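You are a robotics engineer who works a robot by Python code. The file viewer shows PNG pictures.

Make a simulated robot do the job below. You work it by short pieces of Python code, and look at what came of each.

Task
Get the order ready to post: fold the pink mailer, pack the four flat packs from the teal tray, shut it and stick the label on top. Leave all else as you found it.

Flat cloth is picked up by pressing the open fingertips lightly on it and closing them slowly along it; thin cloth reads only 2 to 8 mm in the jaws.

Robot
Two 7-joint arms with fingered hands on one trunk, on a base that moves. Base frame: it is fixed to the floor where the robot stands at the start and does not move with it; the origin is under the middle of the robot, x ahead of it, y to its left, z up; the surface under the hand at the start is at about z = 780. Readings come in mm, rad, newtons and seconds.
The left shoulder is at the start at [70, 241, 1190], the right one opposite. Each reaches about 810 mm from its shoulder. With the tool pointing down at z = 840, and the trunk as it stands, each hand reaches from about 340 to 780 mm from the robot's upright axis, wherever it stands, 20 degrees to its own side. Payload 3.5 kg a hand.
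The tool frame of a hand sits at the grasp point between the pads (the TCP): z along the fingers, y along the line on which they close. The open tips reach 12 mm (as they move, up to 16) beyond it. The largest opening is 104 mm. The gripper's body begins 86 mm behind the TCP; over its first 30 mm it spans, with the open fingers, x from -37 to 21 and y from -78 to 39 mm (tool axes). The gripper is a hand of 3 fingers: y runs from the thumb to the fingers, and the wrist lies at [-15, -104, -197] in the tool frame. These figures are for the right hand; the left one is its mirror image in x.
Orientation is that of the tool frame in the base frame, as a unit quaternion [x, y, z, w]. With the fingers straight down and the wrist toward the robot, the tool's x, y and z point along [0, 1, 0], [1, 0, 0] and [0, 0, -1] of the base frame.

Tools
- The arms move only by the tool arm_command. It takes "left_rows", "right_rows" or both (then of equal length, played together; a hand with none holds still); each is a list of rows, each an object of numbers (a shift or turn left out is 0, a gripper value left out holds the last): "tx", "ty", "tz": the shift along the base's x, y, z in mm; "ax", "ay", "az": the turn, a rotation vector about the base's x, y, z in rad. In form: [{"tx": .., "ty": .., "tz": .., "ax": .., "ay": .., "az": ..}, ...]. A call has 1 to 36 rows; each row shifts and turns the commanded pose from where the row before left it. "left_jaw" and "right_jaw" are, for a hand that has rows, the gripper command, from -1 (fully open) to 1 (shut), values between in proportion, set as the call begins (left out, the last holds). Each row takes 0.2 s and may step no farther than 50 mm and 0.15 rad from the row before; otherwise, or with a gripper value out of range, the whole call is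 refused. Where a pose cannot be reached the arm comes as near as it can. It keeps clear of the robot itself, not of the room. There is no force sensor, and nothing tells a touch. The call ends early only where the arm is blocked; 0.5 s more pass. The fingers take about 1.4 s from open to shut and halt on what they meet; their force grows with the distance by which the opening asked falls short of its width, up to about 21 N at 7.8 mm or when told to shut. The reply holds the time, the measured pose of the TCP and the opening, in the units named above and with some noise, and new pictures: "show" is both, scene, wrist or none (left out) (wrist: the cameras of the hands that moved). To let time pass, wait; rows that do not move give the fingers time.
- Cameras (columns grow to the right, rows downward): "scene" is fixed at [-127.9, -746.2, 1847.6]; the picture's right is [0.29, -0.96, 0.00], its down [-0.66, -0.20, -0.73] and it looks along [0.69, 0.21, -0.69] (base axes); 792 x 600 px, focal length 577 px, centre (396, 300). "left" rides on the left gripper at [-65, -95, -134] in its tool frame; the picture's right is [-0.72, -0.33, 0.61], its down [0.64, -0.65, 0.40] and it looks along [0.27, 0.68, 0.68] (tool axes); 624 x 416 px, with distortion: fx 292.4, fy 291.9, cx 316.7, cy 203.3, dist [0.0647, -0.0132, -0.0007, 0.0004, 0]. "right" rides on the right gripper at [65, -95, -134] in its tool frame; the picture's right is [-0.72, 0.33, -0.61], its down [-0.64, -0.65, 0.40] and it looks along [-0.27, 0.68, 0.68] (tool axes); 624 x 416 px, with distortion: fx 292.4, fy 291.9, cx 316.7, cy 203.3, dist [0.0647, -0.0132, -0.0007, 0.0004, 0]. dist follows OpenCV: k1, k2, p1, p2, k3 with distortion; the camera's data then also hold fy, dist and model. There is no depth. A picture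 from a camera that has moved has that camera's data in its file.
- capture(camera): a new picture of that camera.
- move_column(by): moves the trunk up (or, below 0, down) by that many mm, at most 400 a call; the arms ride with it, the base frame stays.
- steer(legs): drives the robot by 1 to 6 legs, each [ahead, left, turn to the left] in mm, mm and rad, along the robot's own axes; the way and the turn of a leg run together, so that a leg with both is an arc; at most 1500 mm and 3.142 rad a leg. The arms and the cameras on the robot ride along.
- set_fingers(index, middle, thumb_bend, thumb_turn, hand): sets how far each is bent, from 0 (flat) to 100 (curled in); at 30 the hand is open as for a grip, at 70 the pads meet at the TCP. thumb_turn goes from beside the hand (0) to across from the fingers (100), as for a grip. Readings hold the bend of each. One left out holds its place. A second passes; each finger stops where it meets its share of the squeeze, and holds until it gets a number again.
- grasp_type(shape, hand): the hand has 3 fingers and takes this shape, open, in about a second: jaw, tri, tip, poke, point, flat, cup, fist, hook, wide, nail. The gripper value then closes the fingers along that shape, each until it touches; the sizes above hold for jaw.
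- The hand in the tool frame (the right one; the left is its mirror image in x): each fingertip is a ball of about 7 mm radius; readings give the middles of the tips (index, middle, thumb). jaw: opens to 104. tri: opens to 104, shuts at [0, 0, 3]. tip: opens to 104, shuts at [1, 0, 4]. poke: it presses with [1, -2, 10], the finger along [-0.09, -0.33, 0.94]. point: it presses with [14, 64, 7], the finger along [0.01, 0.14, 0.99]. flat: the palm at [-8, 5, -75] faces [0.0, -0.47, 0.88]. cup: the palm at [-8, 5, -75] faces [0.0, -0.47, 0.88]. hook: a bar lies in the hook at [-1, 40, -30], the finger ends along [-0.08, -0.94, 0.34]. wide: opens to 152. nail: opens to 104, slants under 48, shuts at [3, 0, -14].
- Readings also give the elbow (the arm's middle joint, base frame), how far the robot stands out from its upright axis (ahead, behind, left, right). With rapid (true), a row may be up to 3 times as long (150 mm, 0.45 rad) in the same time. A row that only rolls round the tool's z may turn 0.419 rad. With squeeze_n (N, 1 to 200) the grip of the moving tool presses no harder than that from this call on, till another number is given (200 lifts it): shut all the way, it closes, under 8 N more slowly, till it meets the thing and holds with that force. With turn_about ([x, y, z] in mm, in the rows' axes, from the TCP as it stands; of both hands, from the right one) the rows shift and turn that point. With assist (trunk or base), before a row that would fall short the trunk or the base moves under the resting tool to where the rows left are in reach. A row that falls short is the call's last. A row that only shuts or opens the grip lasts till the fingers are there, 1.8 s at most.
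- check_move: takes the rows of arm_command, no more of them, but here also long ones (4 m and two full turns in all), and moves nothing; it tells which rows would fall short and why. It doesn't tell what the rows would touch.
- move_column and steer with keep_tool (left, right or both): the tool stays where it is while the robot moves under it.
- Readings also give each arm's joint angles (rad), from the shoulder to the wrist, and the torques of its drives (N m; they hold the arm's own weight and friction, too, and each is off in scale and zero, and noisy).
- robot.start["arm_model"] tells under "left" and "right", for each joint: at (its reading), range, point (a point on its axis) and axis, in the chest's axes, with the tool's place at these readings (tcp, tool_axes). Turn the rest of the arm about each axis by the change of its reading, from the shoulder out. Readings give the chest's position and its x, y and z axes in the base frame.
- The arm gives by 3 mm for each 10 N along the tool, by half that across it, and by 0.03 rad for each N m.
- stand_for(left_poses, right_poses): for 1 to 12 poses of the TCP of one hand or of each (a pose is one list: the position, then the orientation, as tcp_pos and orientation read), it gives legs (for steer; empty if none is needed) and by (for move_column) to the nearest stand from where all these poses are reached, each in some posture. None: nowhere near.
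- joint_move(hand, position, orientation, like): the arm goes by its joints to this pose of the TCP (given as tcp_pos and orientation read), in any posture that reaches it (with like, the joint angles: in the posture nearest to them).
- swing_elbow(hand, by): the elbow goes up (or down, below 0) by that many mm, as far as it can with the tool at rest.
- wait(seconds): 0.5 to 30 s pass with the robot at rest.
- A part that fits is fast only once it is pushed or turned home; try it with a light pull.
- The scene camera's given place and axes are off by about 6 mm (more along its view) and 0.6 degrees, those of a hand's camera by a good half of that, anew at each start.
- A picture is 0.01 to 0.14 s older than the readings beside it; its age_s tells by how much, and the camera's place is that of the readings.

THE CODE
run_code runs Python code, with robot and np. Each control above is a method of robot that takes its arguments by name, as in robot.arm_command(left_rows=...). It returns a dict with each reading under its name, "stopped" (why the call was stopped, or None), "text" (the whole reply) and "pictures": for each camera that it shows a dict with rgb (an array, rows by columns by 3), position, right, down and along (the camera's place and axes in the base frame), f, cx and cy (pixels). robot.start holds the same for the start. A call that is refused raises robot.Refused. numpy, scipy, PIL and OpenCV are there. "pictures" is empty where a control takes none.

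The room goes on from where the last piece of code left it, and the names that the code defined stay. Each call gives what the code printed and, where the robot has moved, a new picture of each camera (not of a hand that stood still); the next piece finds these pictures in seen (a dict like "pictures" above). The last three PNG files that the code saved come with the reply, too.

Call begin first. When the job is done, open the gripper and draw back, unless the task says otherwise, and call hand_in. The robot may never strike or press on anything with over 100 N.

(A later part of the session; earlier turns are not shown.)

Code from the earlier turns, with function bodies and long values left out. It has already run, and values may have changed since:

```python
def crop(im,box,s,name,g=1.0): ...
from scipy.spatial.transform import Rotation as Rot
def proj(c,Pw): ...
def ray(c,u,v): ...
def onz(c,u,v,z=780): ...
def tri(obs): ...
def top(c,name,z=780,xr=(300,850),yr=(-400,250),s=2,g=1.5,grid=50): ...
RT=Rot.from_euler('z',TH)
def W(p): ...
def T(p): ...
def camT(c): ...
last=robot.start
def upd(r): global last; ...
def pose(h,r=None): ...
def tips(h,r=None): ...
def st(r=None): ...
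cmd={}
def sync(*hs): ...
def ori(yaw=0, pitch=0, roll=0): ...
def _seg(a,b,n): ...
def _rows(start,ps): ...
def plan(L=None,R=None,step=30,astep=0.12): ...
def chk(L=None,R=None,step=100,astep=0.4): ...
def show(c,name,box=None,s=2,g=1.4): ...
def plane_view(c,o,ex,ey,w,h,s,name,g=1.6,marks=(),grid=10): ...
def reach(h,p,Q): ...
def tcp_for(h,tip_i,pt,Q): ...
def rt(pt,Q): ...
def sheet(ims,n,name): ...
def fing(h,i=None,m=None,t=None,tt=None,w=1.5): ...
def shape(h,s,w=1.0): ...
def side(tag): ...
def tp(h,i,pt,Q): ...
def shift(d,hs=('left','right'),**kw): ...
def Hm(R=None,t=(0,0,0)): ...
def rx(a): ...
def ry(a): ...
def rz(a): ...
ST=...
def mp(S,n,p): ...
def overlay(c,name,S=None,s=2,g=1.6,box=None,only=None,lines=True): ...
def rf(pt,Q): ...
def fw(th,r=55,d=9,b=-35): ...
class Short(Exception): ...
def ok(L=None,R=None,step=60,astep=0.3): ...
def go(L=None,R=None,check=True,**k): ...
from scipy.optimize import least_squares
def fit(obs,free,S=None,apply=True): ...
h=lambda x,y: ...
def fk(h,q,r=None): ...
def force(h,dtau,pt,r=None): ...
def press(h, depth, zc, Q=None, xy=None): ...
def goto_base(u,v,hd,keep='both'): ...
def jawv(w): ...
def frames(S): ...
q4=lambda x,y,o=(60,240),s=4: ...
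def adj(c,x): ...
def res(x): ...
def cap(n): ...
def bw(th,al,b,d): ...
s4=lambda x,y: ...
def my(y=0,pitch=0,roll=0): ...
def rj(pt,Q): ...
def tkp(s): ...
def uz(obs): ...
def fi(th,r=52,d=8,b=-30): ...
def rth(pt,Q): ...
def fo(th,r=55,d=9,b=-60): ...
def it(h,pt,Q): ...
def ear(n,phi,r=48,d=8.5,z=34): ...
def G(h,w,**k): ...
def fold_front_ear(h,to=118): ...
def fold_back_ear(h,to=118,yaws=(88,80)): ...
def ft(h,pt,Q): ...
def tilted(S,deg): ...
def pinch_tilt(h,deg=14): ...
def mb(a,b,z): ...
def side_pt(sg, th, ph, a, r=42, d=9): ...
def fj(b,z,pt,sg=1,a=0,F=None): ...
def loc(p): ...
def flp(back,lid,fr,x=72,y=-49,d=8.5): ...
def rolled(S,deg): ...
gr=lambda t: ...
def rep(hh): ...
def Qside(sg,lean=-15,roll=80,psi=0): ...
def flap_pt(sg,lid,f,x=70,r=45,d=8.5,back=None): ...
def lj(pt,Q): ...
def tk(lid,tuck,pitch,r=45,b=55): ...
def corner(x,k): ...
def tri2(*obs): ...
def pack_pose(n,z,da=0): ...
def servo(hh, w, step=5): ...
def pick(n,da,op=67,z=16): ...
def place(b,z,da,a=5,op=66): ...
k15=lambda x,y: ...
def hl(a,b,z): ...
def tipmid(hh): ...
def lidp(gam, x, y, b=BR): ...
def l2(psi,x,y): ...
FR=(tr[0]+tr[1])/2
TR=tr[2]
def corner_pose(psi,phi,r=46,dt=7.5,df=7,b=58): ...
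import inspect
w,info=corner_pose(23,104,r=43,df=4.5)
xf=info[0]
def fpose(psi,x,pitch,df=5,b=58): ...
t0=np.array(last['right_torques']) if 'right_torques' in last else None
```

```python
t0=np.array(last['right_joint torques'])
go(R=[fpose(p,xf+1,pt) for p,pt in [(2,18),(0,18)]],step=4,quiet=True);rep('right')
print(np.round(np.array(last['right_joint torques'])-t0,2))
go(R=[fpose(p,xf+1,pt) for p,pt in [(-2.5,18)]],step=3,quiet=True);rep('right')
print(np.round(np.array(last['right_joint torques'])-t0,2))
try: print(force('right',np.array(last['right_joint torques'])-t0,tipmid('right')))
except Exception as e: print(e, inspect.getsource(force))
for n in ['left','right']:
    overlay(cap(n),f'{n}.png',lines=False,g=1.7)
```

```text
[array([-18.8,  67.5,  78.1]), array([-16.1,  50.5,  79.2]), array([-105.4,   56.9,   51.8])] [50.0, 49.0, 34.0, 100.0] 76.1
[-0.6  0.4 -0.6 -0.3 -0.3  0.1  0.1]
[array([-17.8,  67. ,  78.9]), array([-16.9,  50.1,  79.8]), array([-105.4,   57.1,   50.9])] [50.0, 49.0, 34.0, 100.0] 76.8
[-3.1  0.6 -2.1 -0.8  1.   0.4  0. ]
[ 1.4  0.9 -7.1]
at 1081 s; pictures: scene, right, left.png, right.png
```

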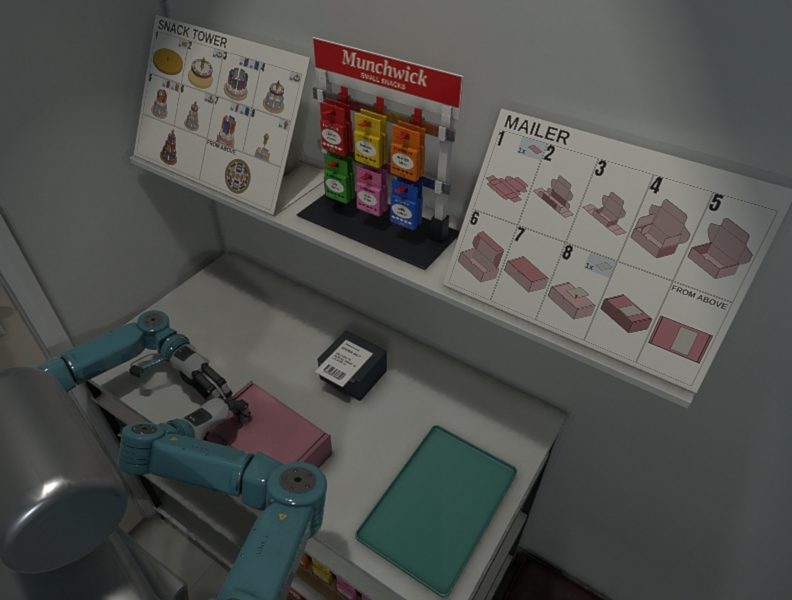

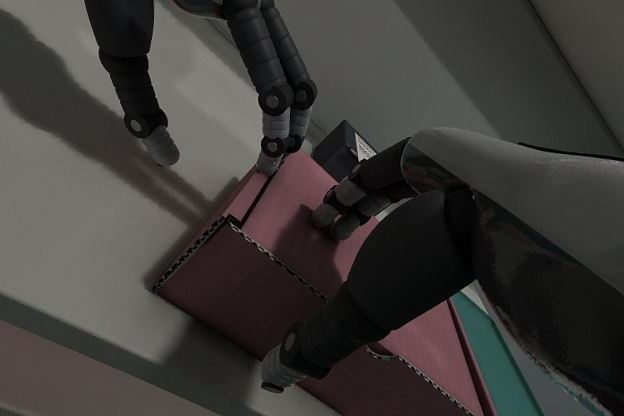

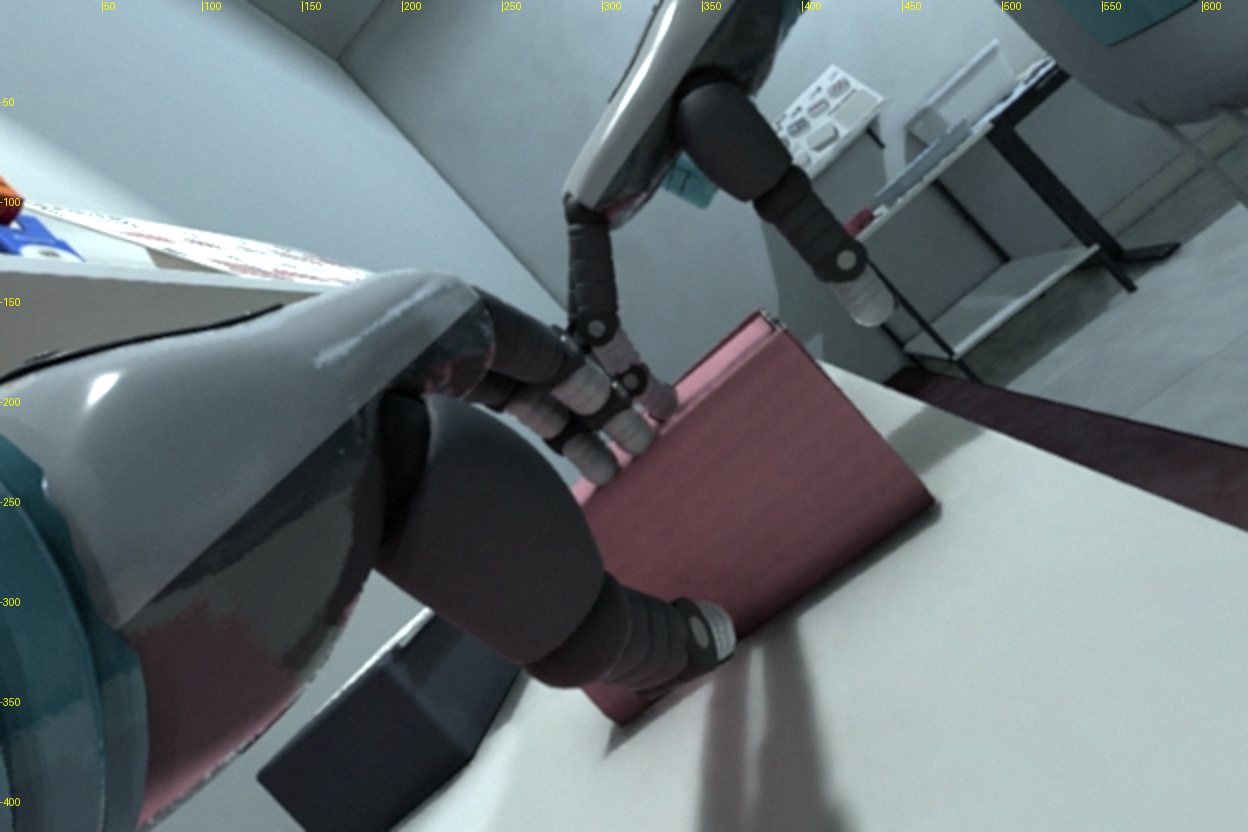

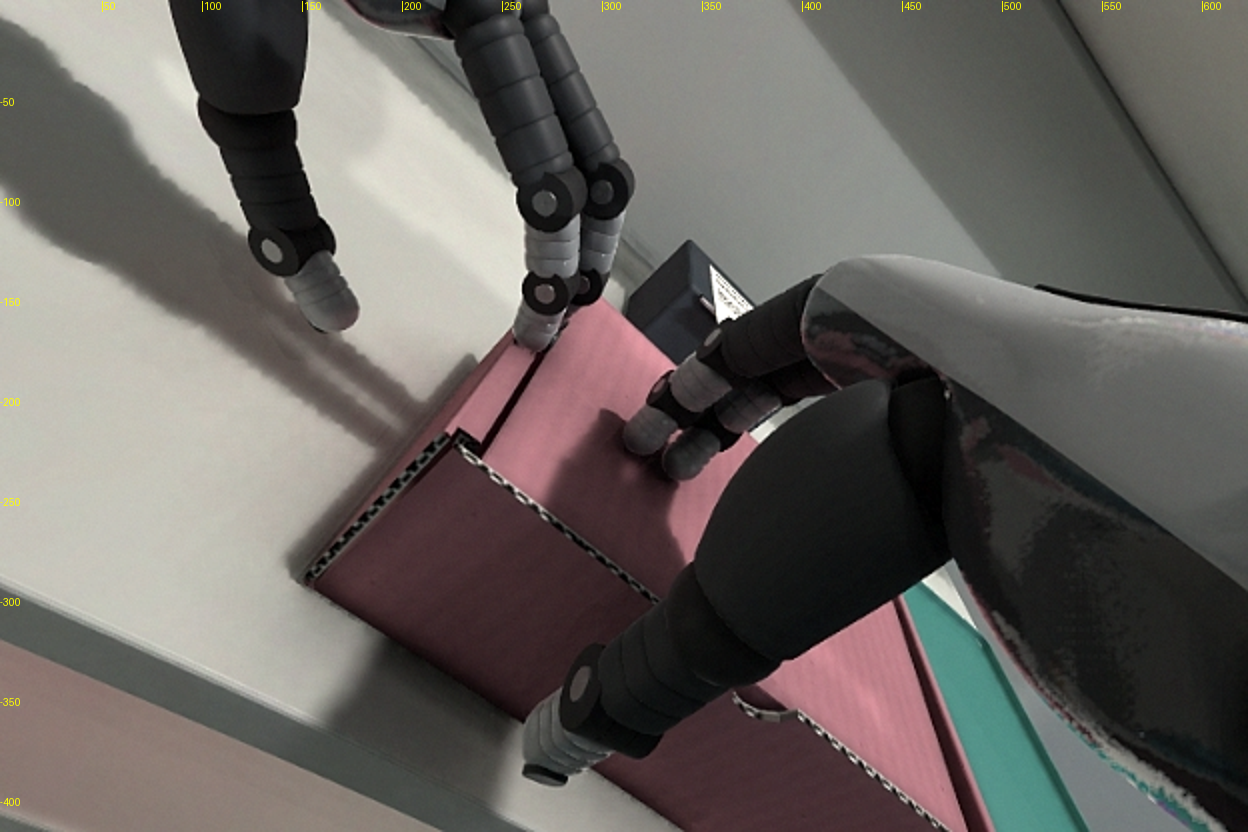

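```python
upd(robot.wait(seconds=25))
w=fpose(0,xf+1,18)
go(R=[(w[0]+[0,0,d],w[1]) for d in (4,10,20,35)],step=5,quiet=True);rep('right')
upd(robot.wait(seconds=4))
for n in ['left','right']:
    overlay(cap(n),f'{n}.png',lines=False,g=1.7)
```

```text
[array([-17.5,  64.2, 114.3]), array([-17.7,  47.5, 114.1]), array([-103.1,   54.4,   88.7])] [50.0, 50.0, 33.0, 100.0] 74.6
at 1112 s; pictures: scene, right, left.png, right.png
```

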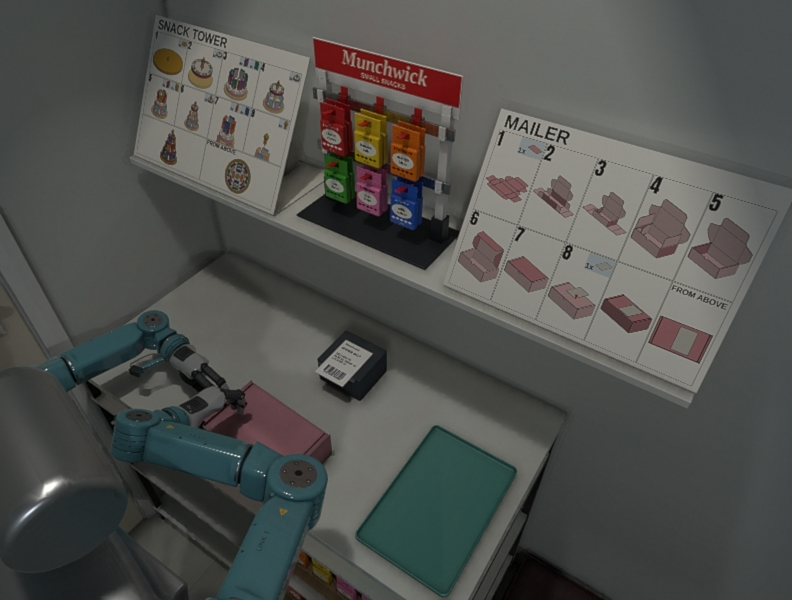

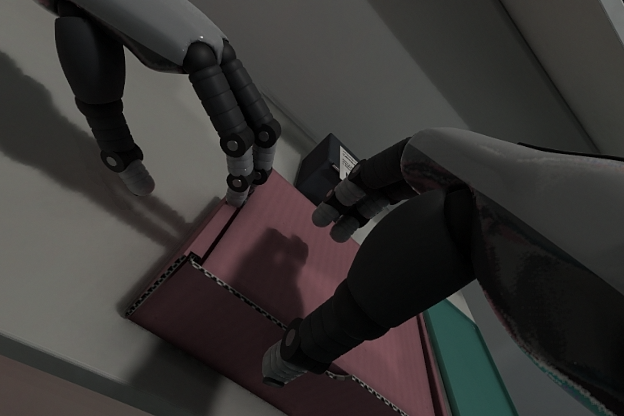

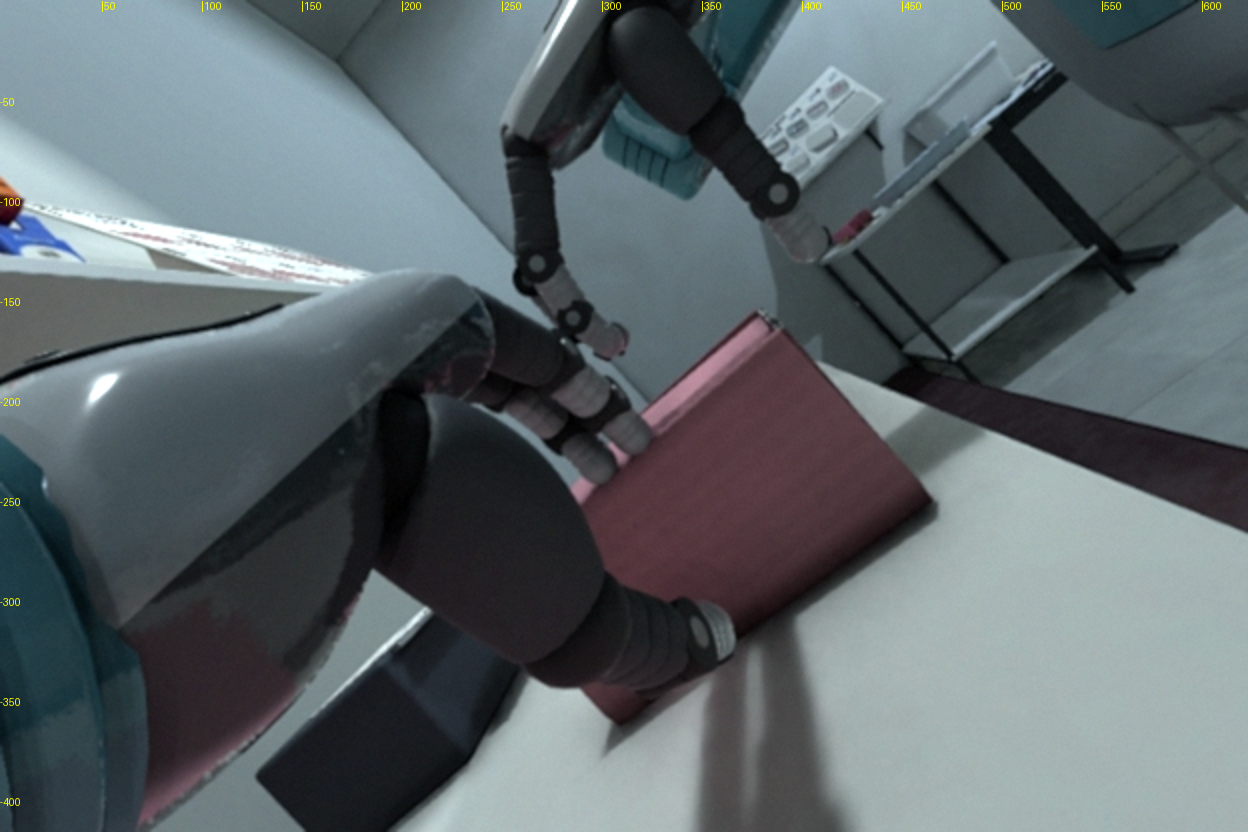

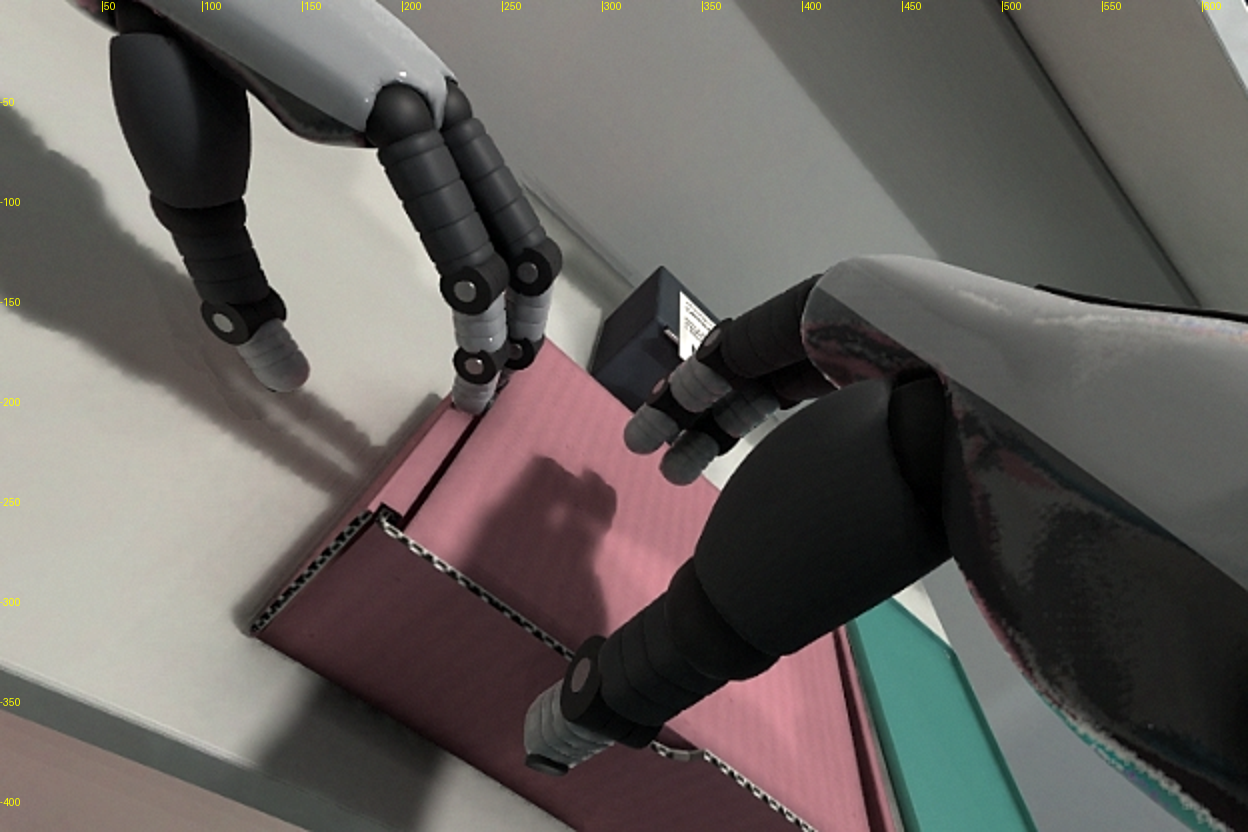

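```python
go(L=[hl(-6,115,z) for z in (80,88,110)]+[hl(-10,135,150)],step=8,quiet=True)
ST['lid']=1;ST['tuck']=90
p,Q=pose('right')
go(R=[(p+[0,0,40],Q),(np.array([-20,-310,170.]),ori(0,pitch=5))],rj=-1,quiet=True)
st()
cR=cap('right');overlay(cR,'right.png',g=1.5,only=['lid','base'])
```

```text
t 1117.8 stopped None robot [-605.3 -299. ] -15.5 chest [-523.9 -300.8  321.7]
left [-100.6  -67.   129.5] y [-0.06, -0.74, 0.67] z [-0.06, -0.67, -0.74] jaw open 54.2 elb [-345.8  176.7  207.1] q [1.08, 0.95, -0.81, 1.33, 2.53, -1.45, -1.5]
   tips [[-109.2, -94.6, 149.6], [-92.0, -95.5, 149.1], [-98.5, -42.0, 103.4]] bend [49.0, 49.0, 50.0, 100.0]
right [ -23.6 -311.3  168. ] y [1.0, -0.0, 0.09] z [0.09, 0.0, -1.0] jaw open 96.5 elb [-206.6 -596.5  326.2] q [1.82, 0.28, -1.47, 1.73, 0.88, -1.56, 1.42]
   tips [[35.4, -305.6, 170.8], [35.3, -322.9, 169.1], [-82.6, -310.5, 161.0]] bend [30.0, 30.0, 34.0, 98.0]
at 1118 s; pictures: scene, right, left, right.png
```

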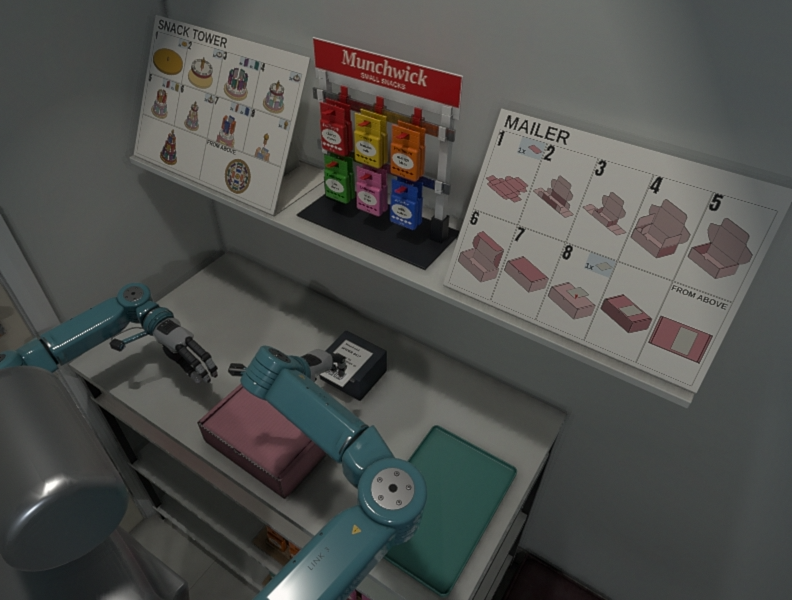

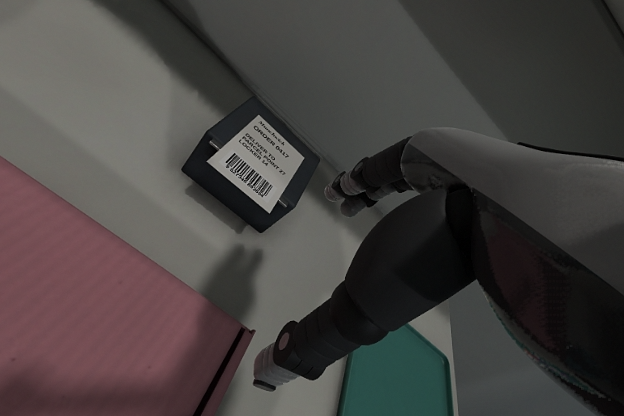

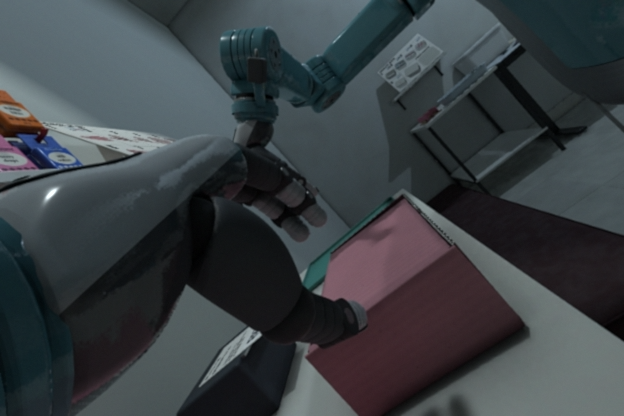

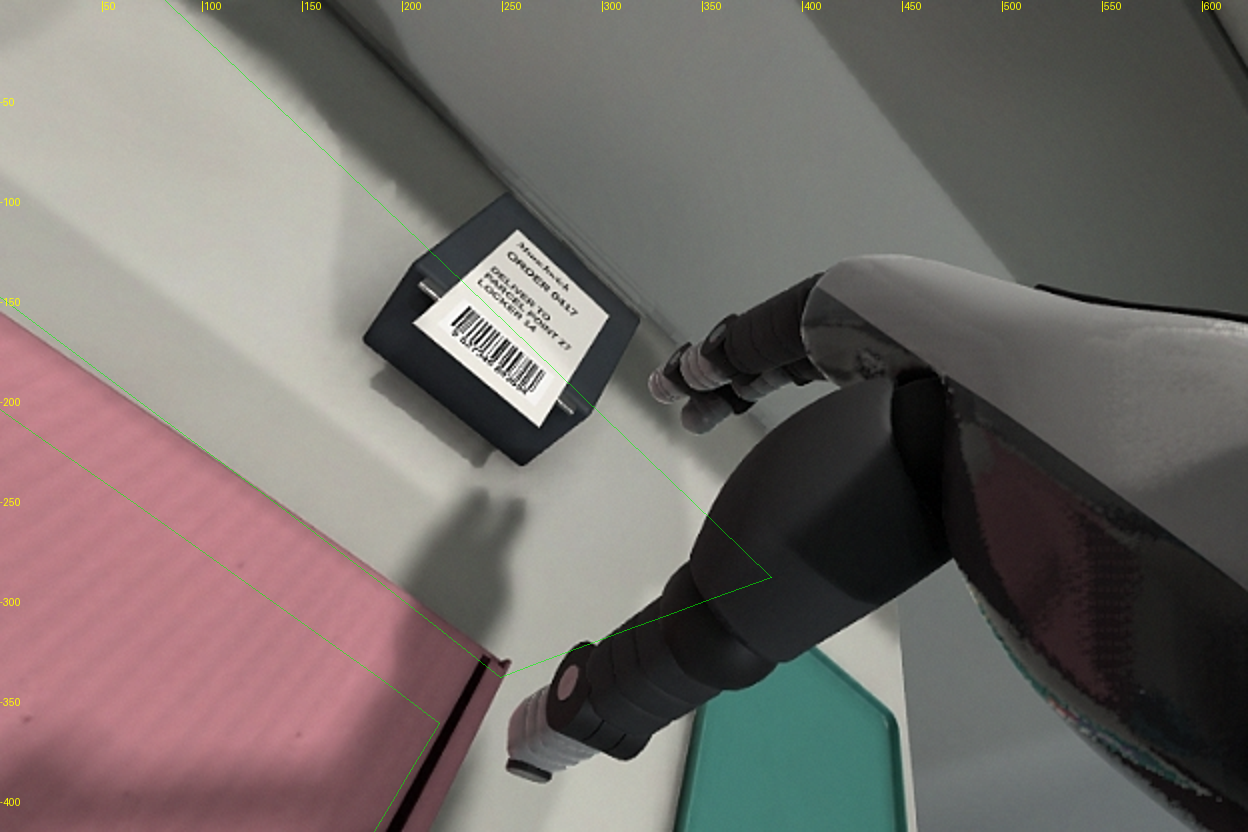

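```python
ST['lid']=91
c1=cR
go(R=(np.array([75,-345,120.]),ori(0,pitch=5)),quiet=True);upd(robot.wait(seconds=0.5))
c2=cap('right');overlay(c2,'a.png',g=1.4,s=3,box=(50,30,400,330),lines=False)
overlay(c1,'b.png',g=1.4,s=6,box=(170,85,330,240),lines=False)
cL=cap('left');overlay(cL,'c.png',g=2.2,s=6,box=(160,300,320,416),lines=False)
st()
```

```text
t 1122.4 stopped None robot [-605.3 -299. ] -15.5 chest [-523.9 -300.8  321.7]
left [-100.6  -67.   129.4] y [-0.06, -0.74, 0.67] z [-0.06, -0.67, -0.74] jaw open 54.2 elb [-345.8  176.7  207.1] q [1.08, 0.95, -0.81, 1.33, 2.53, -1.45, -1.5]
   tips [[-109.2, -94.6, 149.5], [-92.0, -95.5, 149.0], [-98.5, -42.0, 103.3]] bend [49.0, 49.0, 50.0, 100.0]
right [  71.7 -347.1  118. ] y [1.0, -0.01, 0.09] z [0.09, 0.0, -1.0] jaw open 96.5 elb [-208.3 -591.4  294.3] q [1.72, 0.26, -1.49, 1.34, 0.82, -1.28, 1.16]
   tips [[130.7, -341.3, 120.8], [130.6, -358.6, 119.0], [12.7, -346.3, 111.0]] bend [30.0, 30.0, 34.0, 98.0]
at 1124 s; pictures: scene, right, a.png, b.png, c.png
```

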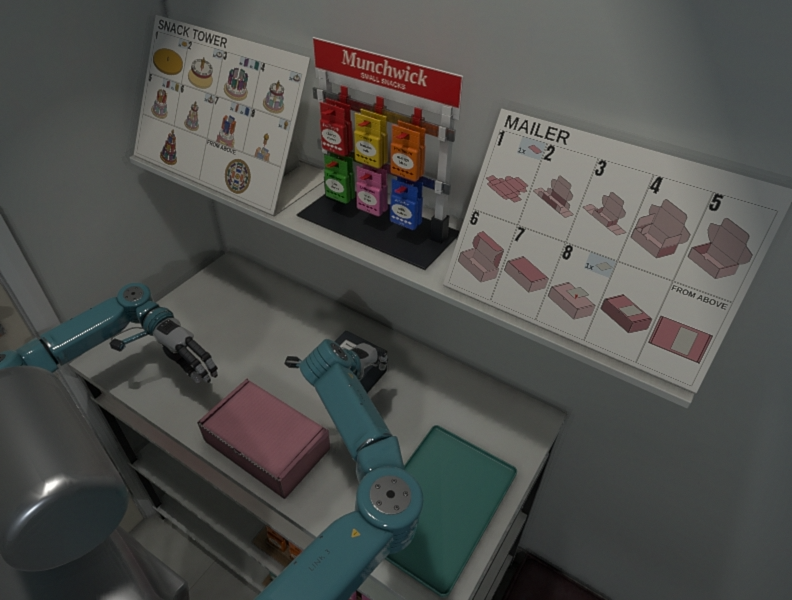

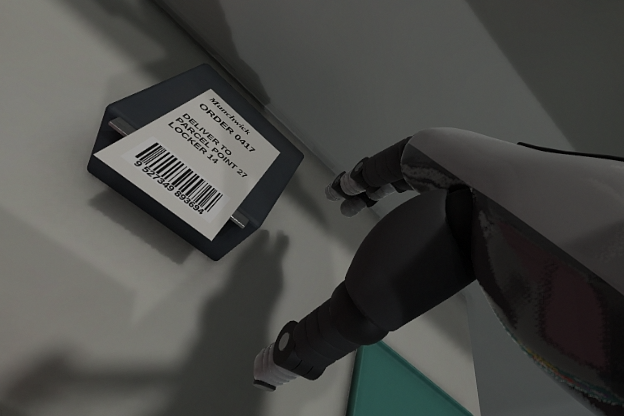

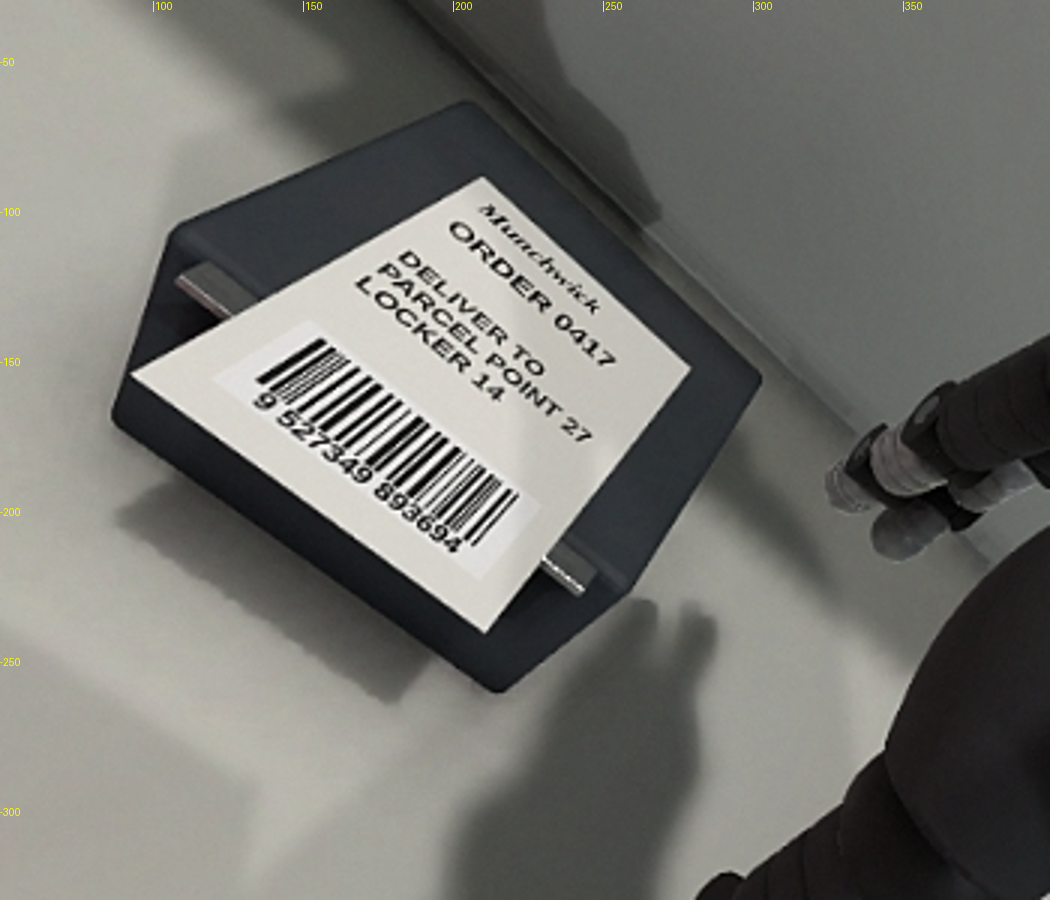

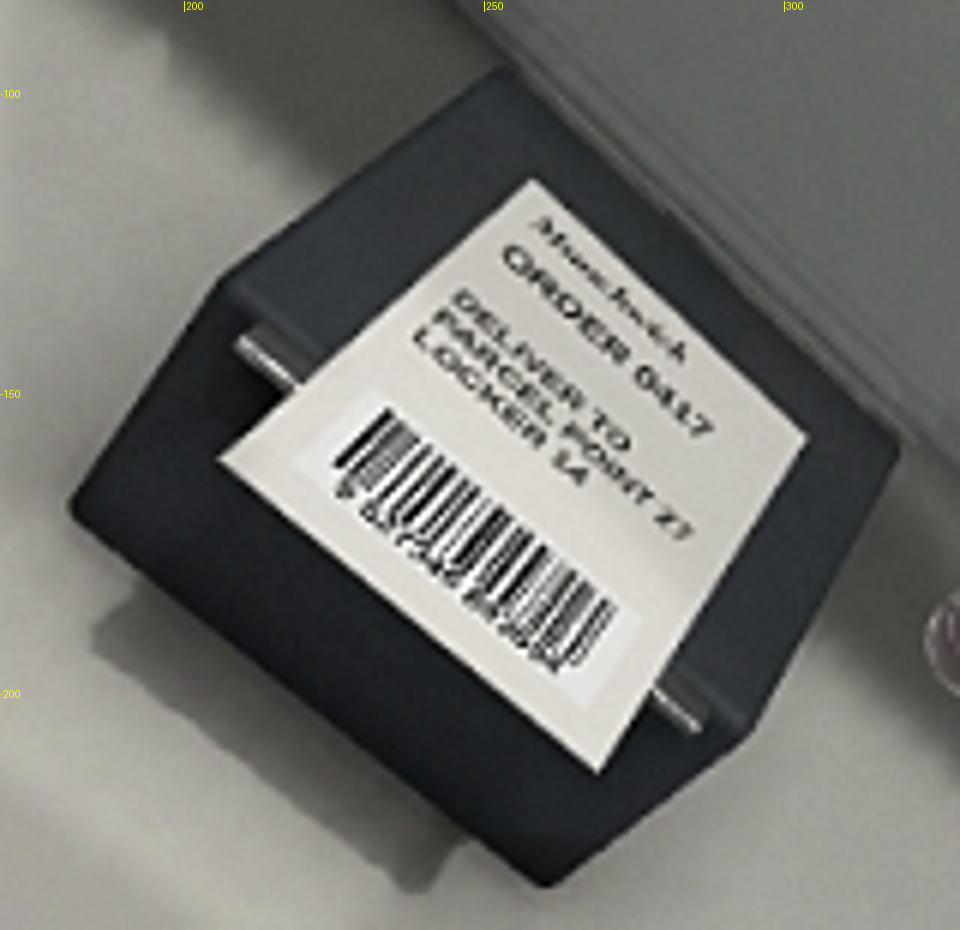

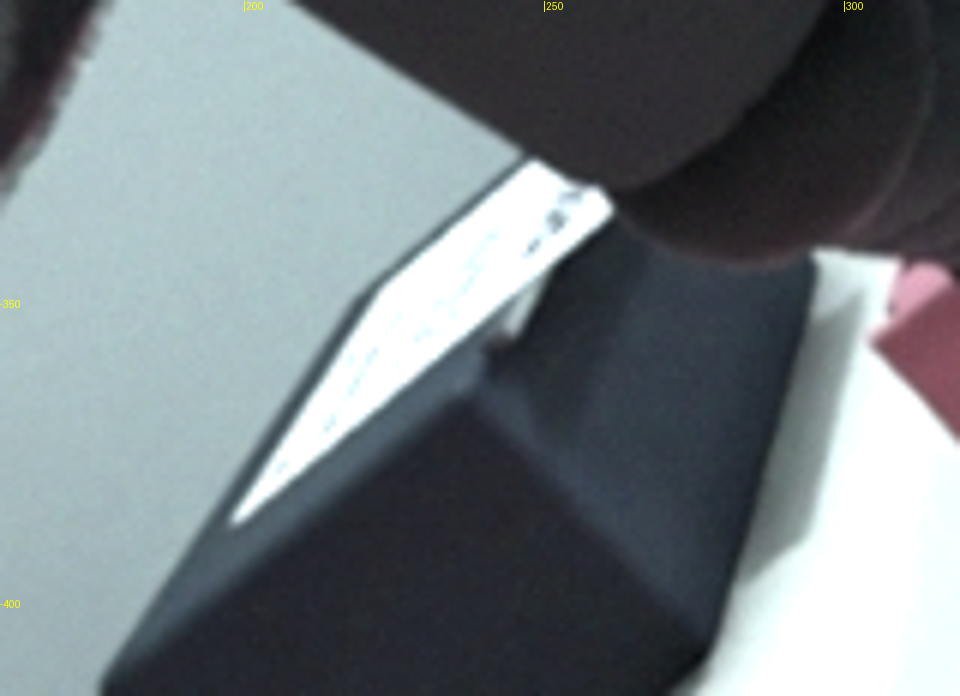

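```python
def px(x,y,o,s): return (x/s+o[0]-.5,y/s+o[1]-.5)
A=lambda x,y:(c2,px(x,y,(50,30),3)); B=lambda x,y:(c1,px(x,y,(170,85),6)); C=lambda x,y:(cL,px(x,y,(160,300),6))
def tri3(*obs):
    r=least_squares(lambda x:np.concatenate([proj(c,x)-np.array(p) for c,p in obs]),[100,-260,70]);return r.x.round(1),np.abs(r.fun).max().round(1)
print('FL',tri3(A(130,375),B(218,459),C(614,210)),tri3(A(130,375),B(218,459)))
print('FR',tri3(A(486,634),B(599,774)))
print('BL',tri3(A(483,176),B(532,177),C(229,527)),tri3(A(483,176),B(532,177)))
print('BR',tri3(A(691,369),B(809,438)))
print('barL',tri3(A(175,281),B(235,345),C(510,340)))
print('barR',tri3(A(582,594),B(698,731)))
print('disp FL bottom',tri3(A(111,418),B(68,510),C(712,645)))
print('disp FR bottom',tri3(A(499,694),B(547,889)))
print('disp FL top',tri3(A(172,232),B(222,280),C(468,395)))
print('disp FR top',tri3(A(630,588),B(750,732)))
print('disp BL top',tri3(A(468,99),B(502,66)))
print('disp BR top',tri3(A(763,379),B(901,448)))
am=robot.start['arm_model']['right']
for j in (am['joints'] if isinstance(am,dict) and 'joints' in am else am): print(j)
print(am if isinstance(am,dict) else '')
```

```text
FL (array([  70.8, -222.2,   77.9]), np.float64(1.1)) (array([  70.4, -222.4,   78.8]), np.float64(0.8))
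FR (array([  68.2, -298.6,   80.9]), np.float64(0.3))
BL (array([ 185.8, -223.6,   77.7]), np.float64(0.4)) (array([ 186.9, -223.3,   77. ]), np.float64(0.3))
BR (array([ 180.6, -299.8,   80.7]), np.float64(0.3))
barL (array([  96.5, -210. ,   74. ]), np.float64(0.9))
barR (array([  90. , -309.9,   81.6]), np.float64(0.5))
disp FL bottom (array([ 103.7, -202.1,    5.3]), np.float64(0.5))
disp FR bottom (array([ 101.1, -319.2,    7.5]), np.float64(0.2))
disp FL top (array([ 105.4, -201.6,   74.3]), np.float64(1.1))
disp FR top (array([ 103.3, -319.6,   77.3]), np.float64(0.1))
disp BL top (array([ 211.1, -203.3,   75.9]), np.float64(0.2))
disp BR top (array([ 216. , -322.1,   71.5]), np.float64(0.4))
at
range
point
axis
slides
tcp
tool_axes
{'at': [0.15167, 0.43214, -0.02723, 2.49634, 0.33615, -1.79664, 0.36617], 'range': [[-1.15192, 2.96706], [-0.40143, 2.56563], [-2.56563, 2.56563], [0.03491, 2.51327], [-2.86234, 2.86234], [-2.00713, 2.00713], [-3.00197, 3.00197]], 'point': [[20.0, -173.5, 0.0], [20.0, -240.5, 0.0], [32.4, -278.4, -81.2], [89.8, -366.1, -266.7], [158.2, -341.6, -207.7], [250.1, -275.5, -56.0], [289.0, -275.5, -94.9]], 'axis': [[0.0, -1.0, 0.0], [-0.9885, 0.0, -0.151], [0.1371, -0.4187, -0.8977], [-0.0362, -0.9078, 0.4179], [0.4857, 0.3495, 0.8012], [0.2538, -0.9335, 0.2533], [0.7065, 0.0001, -0.7077]], 'slides': [False, False, False, False, False, False, False], 'tcp': [380.8, -260.4, -236.9], 'tool_axes': [[-0.0004, 1.0, -0.0003], [0.9904, 0.0005, 0.1383], [0.1383, -0.0003, -0.9904]]}
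at 1124 s; pictures: none, as the robot has not moved
```

```python
AM=robot.start['arm_model']
def fk(hh,q,chest=None,Ax=None):
    m=AM[hh];Rr=Rot.identity();t=np.zeros(3);pts=[]
    for a0,pt,ax,qq in zip(m['at'],m['point'],m['axis'],q):
        pt=np.array(pt);ax=np.array(ax)/np.linalg.norm(ax)
        pts.append(Rr.apply(pt)+t)
        Rj=Rot.from_rotvec(ax*(qq-a0));t=t+Rr.apply(pt-Rj.apply(pt));Rr=Rr*Rj
    p=Rr.apply(m['tcp'])+t;Q=Rr*Rot.from_matrix(np.array(m['tool_axes']).T)
    ch=T(last['chest position']) if chest is None else np.array(chest,float)
    Ax=Rot.from_matrix(RT.inv().apply(np.array(last['chest axes'])).T) if Ax is None else Ax
    return ch+Ax.apply(p),Ax*Q,ch+Ax.apply(np.array(pts))
p,Q,pts=fk('right',last['right_joint angles']);print(p,pose('right')[0],np.degrees((Q*pose('right')[1].inv()).as_rotvec()),pts,T(last['right_elbow']))
print(RT.inv().apply(np.array(last['chest axes'])))
def ik(hh,p,Q,q0,chest=None,wq=3):
    rg=np.array(AM[hh]['range']);q0=np.clip(q0,rg[:,0]+.02,rg[:,1]-.02)
    def res(q):
        a,b,_=fk(hh,q,chest);return np.concatenate([a-p,200*(b*Q.inv()).as_rotvec(),wq*0.1*(q-q0)])
    r=least_squares(res,q0,bounds=(rg[:,0]+.01,rg[:,1]-.01));return r.x,np.abs(r.fun[:6]).max()
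def QA(th,yaw=0): return ori(yaw,pitch=90-th)*Rot.from_euler('z',180,degrees=True)
rng=np.random.default_rng(0);rg=np.array(AM['right']['range'])
for name,p,Q in [('pick',np.array([82,-261,77.]),QA(8,0)),('pick y20',np.array([82,-261,77.]),QA(8,20)),('place',np.array([-143,-231,105.]),QA(18,-4))]:
    print(name,reach('right',p,Q))
    S=[]
    for k in range(10):
        q,e=ik('right',p,Q,rng.uniform(rg[:,0]*.7,rg[:,1]*.7))
        if e<1: print('  ',q.round(2).tolist(),'elbow',fk('right',q)[2][3])
```

```text
[  73.6 -346.9  117.5] [  71.7 -347.1  118. ] [-0.1  0.   0. ] [[-504.5 -474.4  317.2]
 [-504.5 -541.4  317.2]
 [-417.4 -565.   310.2]
 [-206.6 -592.4  295.7]
 [-138.7 -528.   296.8]
 [ -47.9 -362.2  304.7]
 [ -11.  -362.1  263.8]] [-208.3 -591.4  294.3]
[[ 1.  -0.  -0.2]
 [ 0.   1.   0. ]
 [ 0.2  0.   1. ]]
pick (514, array([ -98.6, -246. ,  207.4]))
   [2.11, -0.36, -2.56, 1.18, -1.8, 0.7, 1.88] elbow [-234.1 -420.   380.1]
   [1.34, -0.08, -1.26, 1.18, -2.85, 1.37, 1.19] elbow [-233.5 -490.6  191.6]
   [0.94, -0.39, -0.54, 1.18, -0.39, -1.34, -2.5] elbow [-308.  -412.8  125.8]
   [1.34, -0.08, -1.26, 1.18, -2.85, 1.37, 1.19] elbow [-233.5 -490.6  191.6]
   [1.34, -0.08, -1.26, 1.18, -2.85, 1.37, 1.19] elbow [-233.5 -490.6  191.6]
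   [0.94, -0.39, -0.54, 1.18, -0.39, -1.34, -2.5] elbow [-308.  -412.8  125.8]
   [1.1, -0.21, -0.87, 1.18, -0.07, -1.4, -2.24] elbow [-270.4 -457.6  144.1]
   [1.19, -0.15, -1.02, 1.18, 0.07, -1.4, -2.13] elbow [-254.7 -473.3  159.8]
   [0.94, -0.39, -0.54, 1.18, 2.76, 1.34, 0.64] elbow [-307.9 -412.8  125.9]
pick y20 (485, array([ -92.8, -308.7,  207.4]))
   [1.47, 0.15, -1.47, 1.37, -2.55, 1.08, 1.04] elbow [-217.2 -558.9  222.5]
   [1.66, 0.15, -1.75, 1.37, -2.42, 0.95, 1.23] elbow [-205.5 -557.   270.7]
   [1.18, 0.06, -1.03, 1.37, -2.81, 1.23, 0.71] elbow [-250.3 -533.4  152.5]
   [1.07, -0.02, -0.87, 1.37, 0.23, -1.26, -2.57] elbow [-266.8 -514.3  131.3]
   [1.22, 0.08, -1.1, 1.37, -2.76, 1.21, 0.77] elbow [-243.8 -540.   162.8]
place (399, array([-296.8, -205.2,  264.8]))
   [1.42, -0.14, -1.48, 1.83, -2.52, 2.0, 1.78] elbow [-229.7 -471.1  210.7]
   [1.42, -0.14, -1.48, 1.83, -2.52, 2.0, 1.78] elbow [-229.7 -471.1  210.7]
   [1.42, -0.14, -1.48, 1.83, -2.52, 2.0, 1.78] elbow [-229.7 -471.1  210.7]
at 1124 s; pictures: none, as the robot has not moved
```

```python
p,Q=pose('left')
go(L=(p+[0,15,45],Q),quiet=True)
Qp=my(-3,pitch=0)
go(R=[(np.array([40,-380,140.]),ori(0,pitch=5)),(mb(0,-152,130),Qp),(mb(0,-152,52),Qp)],rj=jawv(80),quiet=True)
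rep('right');st()
overlay(cap('right'),'right.png',g=1.5)
```

```text
[array([  48.5, -149.8,   44.2]), array([  48.6, -167.6,   44.1]), array([ -46.3, -151. ,   45.6])] [39.0, 39.0, 38.0, 99.0] 81.0
t 1130.3 stopped None robot [-605.3 -299. ] -15.5 chest [-524.9 -300.8  323.6]
left [-101.7  -52.8  174.2] y [-0.06, -0.74, 0.67] z [-0.05, -0.67, -0.74] jaw open 54.2 elb [-345.9  178.   225.6] q [1.14, 0.98, -0.77, 1.34, 2.54, -1.5, -1.42]
   tips [[-110.3, -80.4, 194.3], [-93.1, -81.3, 193.8], [-99.7, -27.8, 148.1]] bend [49.0, 49.0, 50.0, 100.0]
right [-109.5 -384.2   48. ] y [0.99, -0.13, 0.0] z [0.0, -0.0, -1.0] jaw open 81.0 elb [-234.5 -664.3  260. ] q [1.59, 0.51, -1.61, 2.1, 0.7, -1.65, 1.72]
   tips [[-62.6, -384.2, 44.2], [-63.9, -402.0, 44.1], [-157.2, -378.0, 45.6]] bend [39.0, 39.0, 38.0, 99.0]
at 1130 s; pictures: scene, right, left, right.png
```

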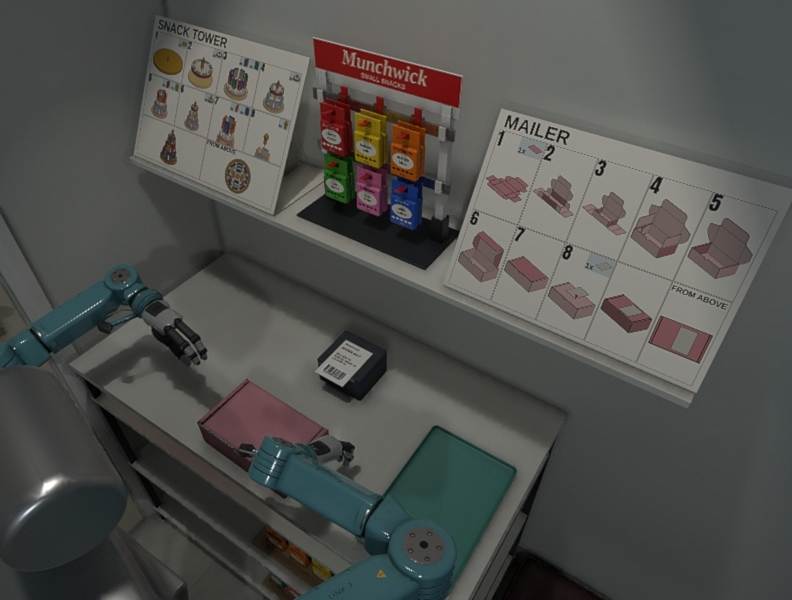

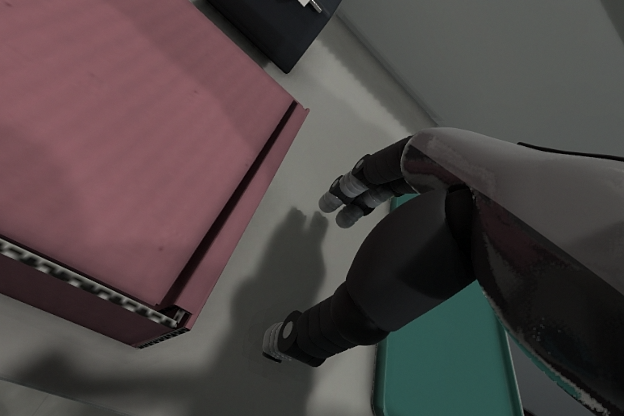

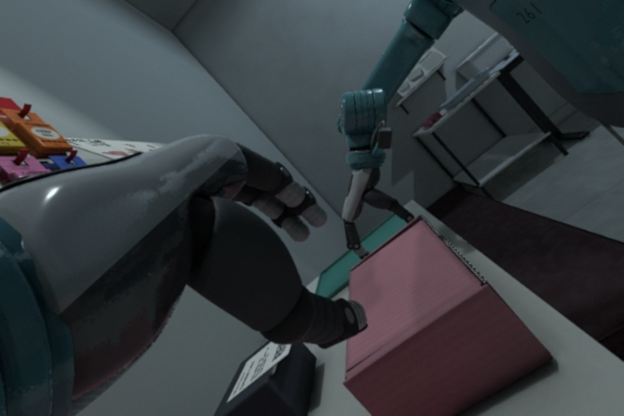

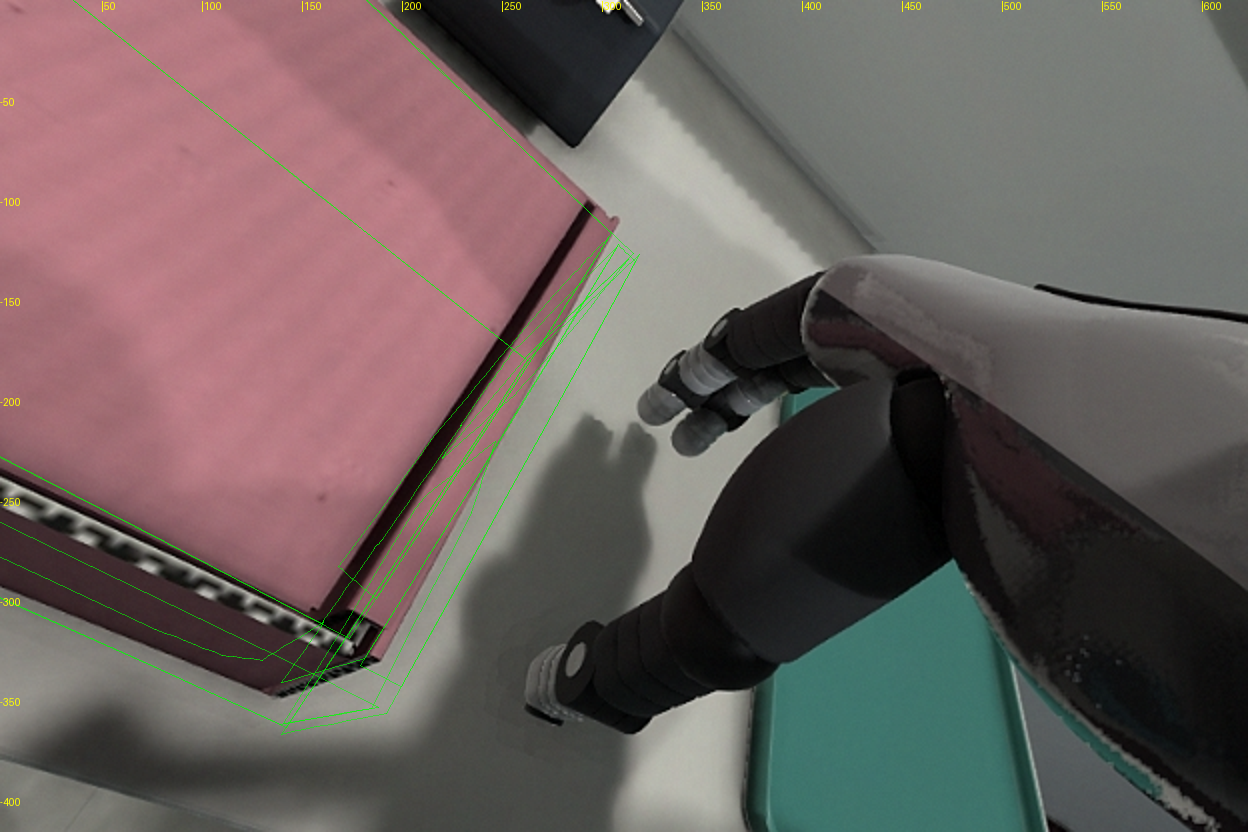

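```python
print(cmd['right'][0],pose('right')[0]);sync('right')
go(R=[(np.array([-106,-358,52.]),Qp),(np.array([-99,-300,52.]),ori(-4)),(np.array([-88,-206,52.]),ori(-3))],step=7,quiet=True)
st()
go(R=[(np.array([-88,-226,56.]),ori(-3)),(np.array([-88,-232,150.]),ori(-3))],quiet=True)
cR=cap('right');cS=cap('scene')
ST.update(u=-84,v=-76,yaw=0)
overlay(cR,'right.png',g=1.5,only=['lid','front','sr']);overlay(cS,'scene.png',g=1.8,s=4,box=(100,290,400,500),only=['lid','front','sr'])
```

```text
[-111.1 -382.6   52. ] [-109.5 -384.2   48. ]
t 1136.1 stopped None robot [-605.3 -299. ] -15.5 chest [-524.8 -300.9  323.3]
left [-101.9  -52.9  174.2] y [-0.06, -0.74, 0.67] z [-0.06, -0.67, -0.74] jaw open 54.2 elb [-348.7  179.6  221.5] q [1.14, 0.98, -0.77, 1.34, 2.54, -1.5, -1.41]
   tips [[-110.6, -80.5, 194.2], [-93.4, -81.4, 193.7], [-99.9, -27.8, 148.1]] bend [49.0, 49.0, 50.0, 100.0]
right [ -89.7 -204.9   55.1] y [1.0, -0.05, 0.0] z [0.0, 0.0, -1.0] jaw open 81.2 elb [-211.9 -495.2  259.7] q [1.59, -0.06, -1.58, 1.54, 0.72, -1.62, 1.64]
   tips [[-43.0, -201.1, 51.3], [-42.8, -219.0, 51.1], [-136.8, -203.8, 51.0]] bend [39.0, 39.0, 38.0, 99.0]
at 1138 s; pictures: scene, right, right.png, scene.png
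```

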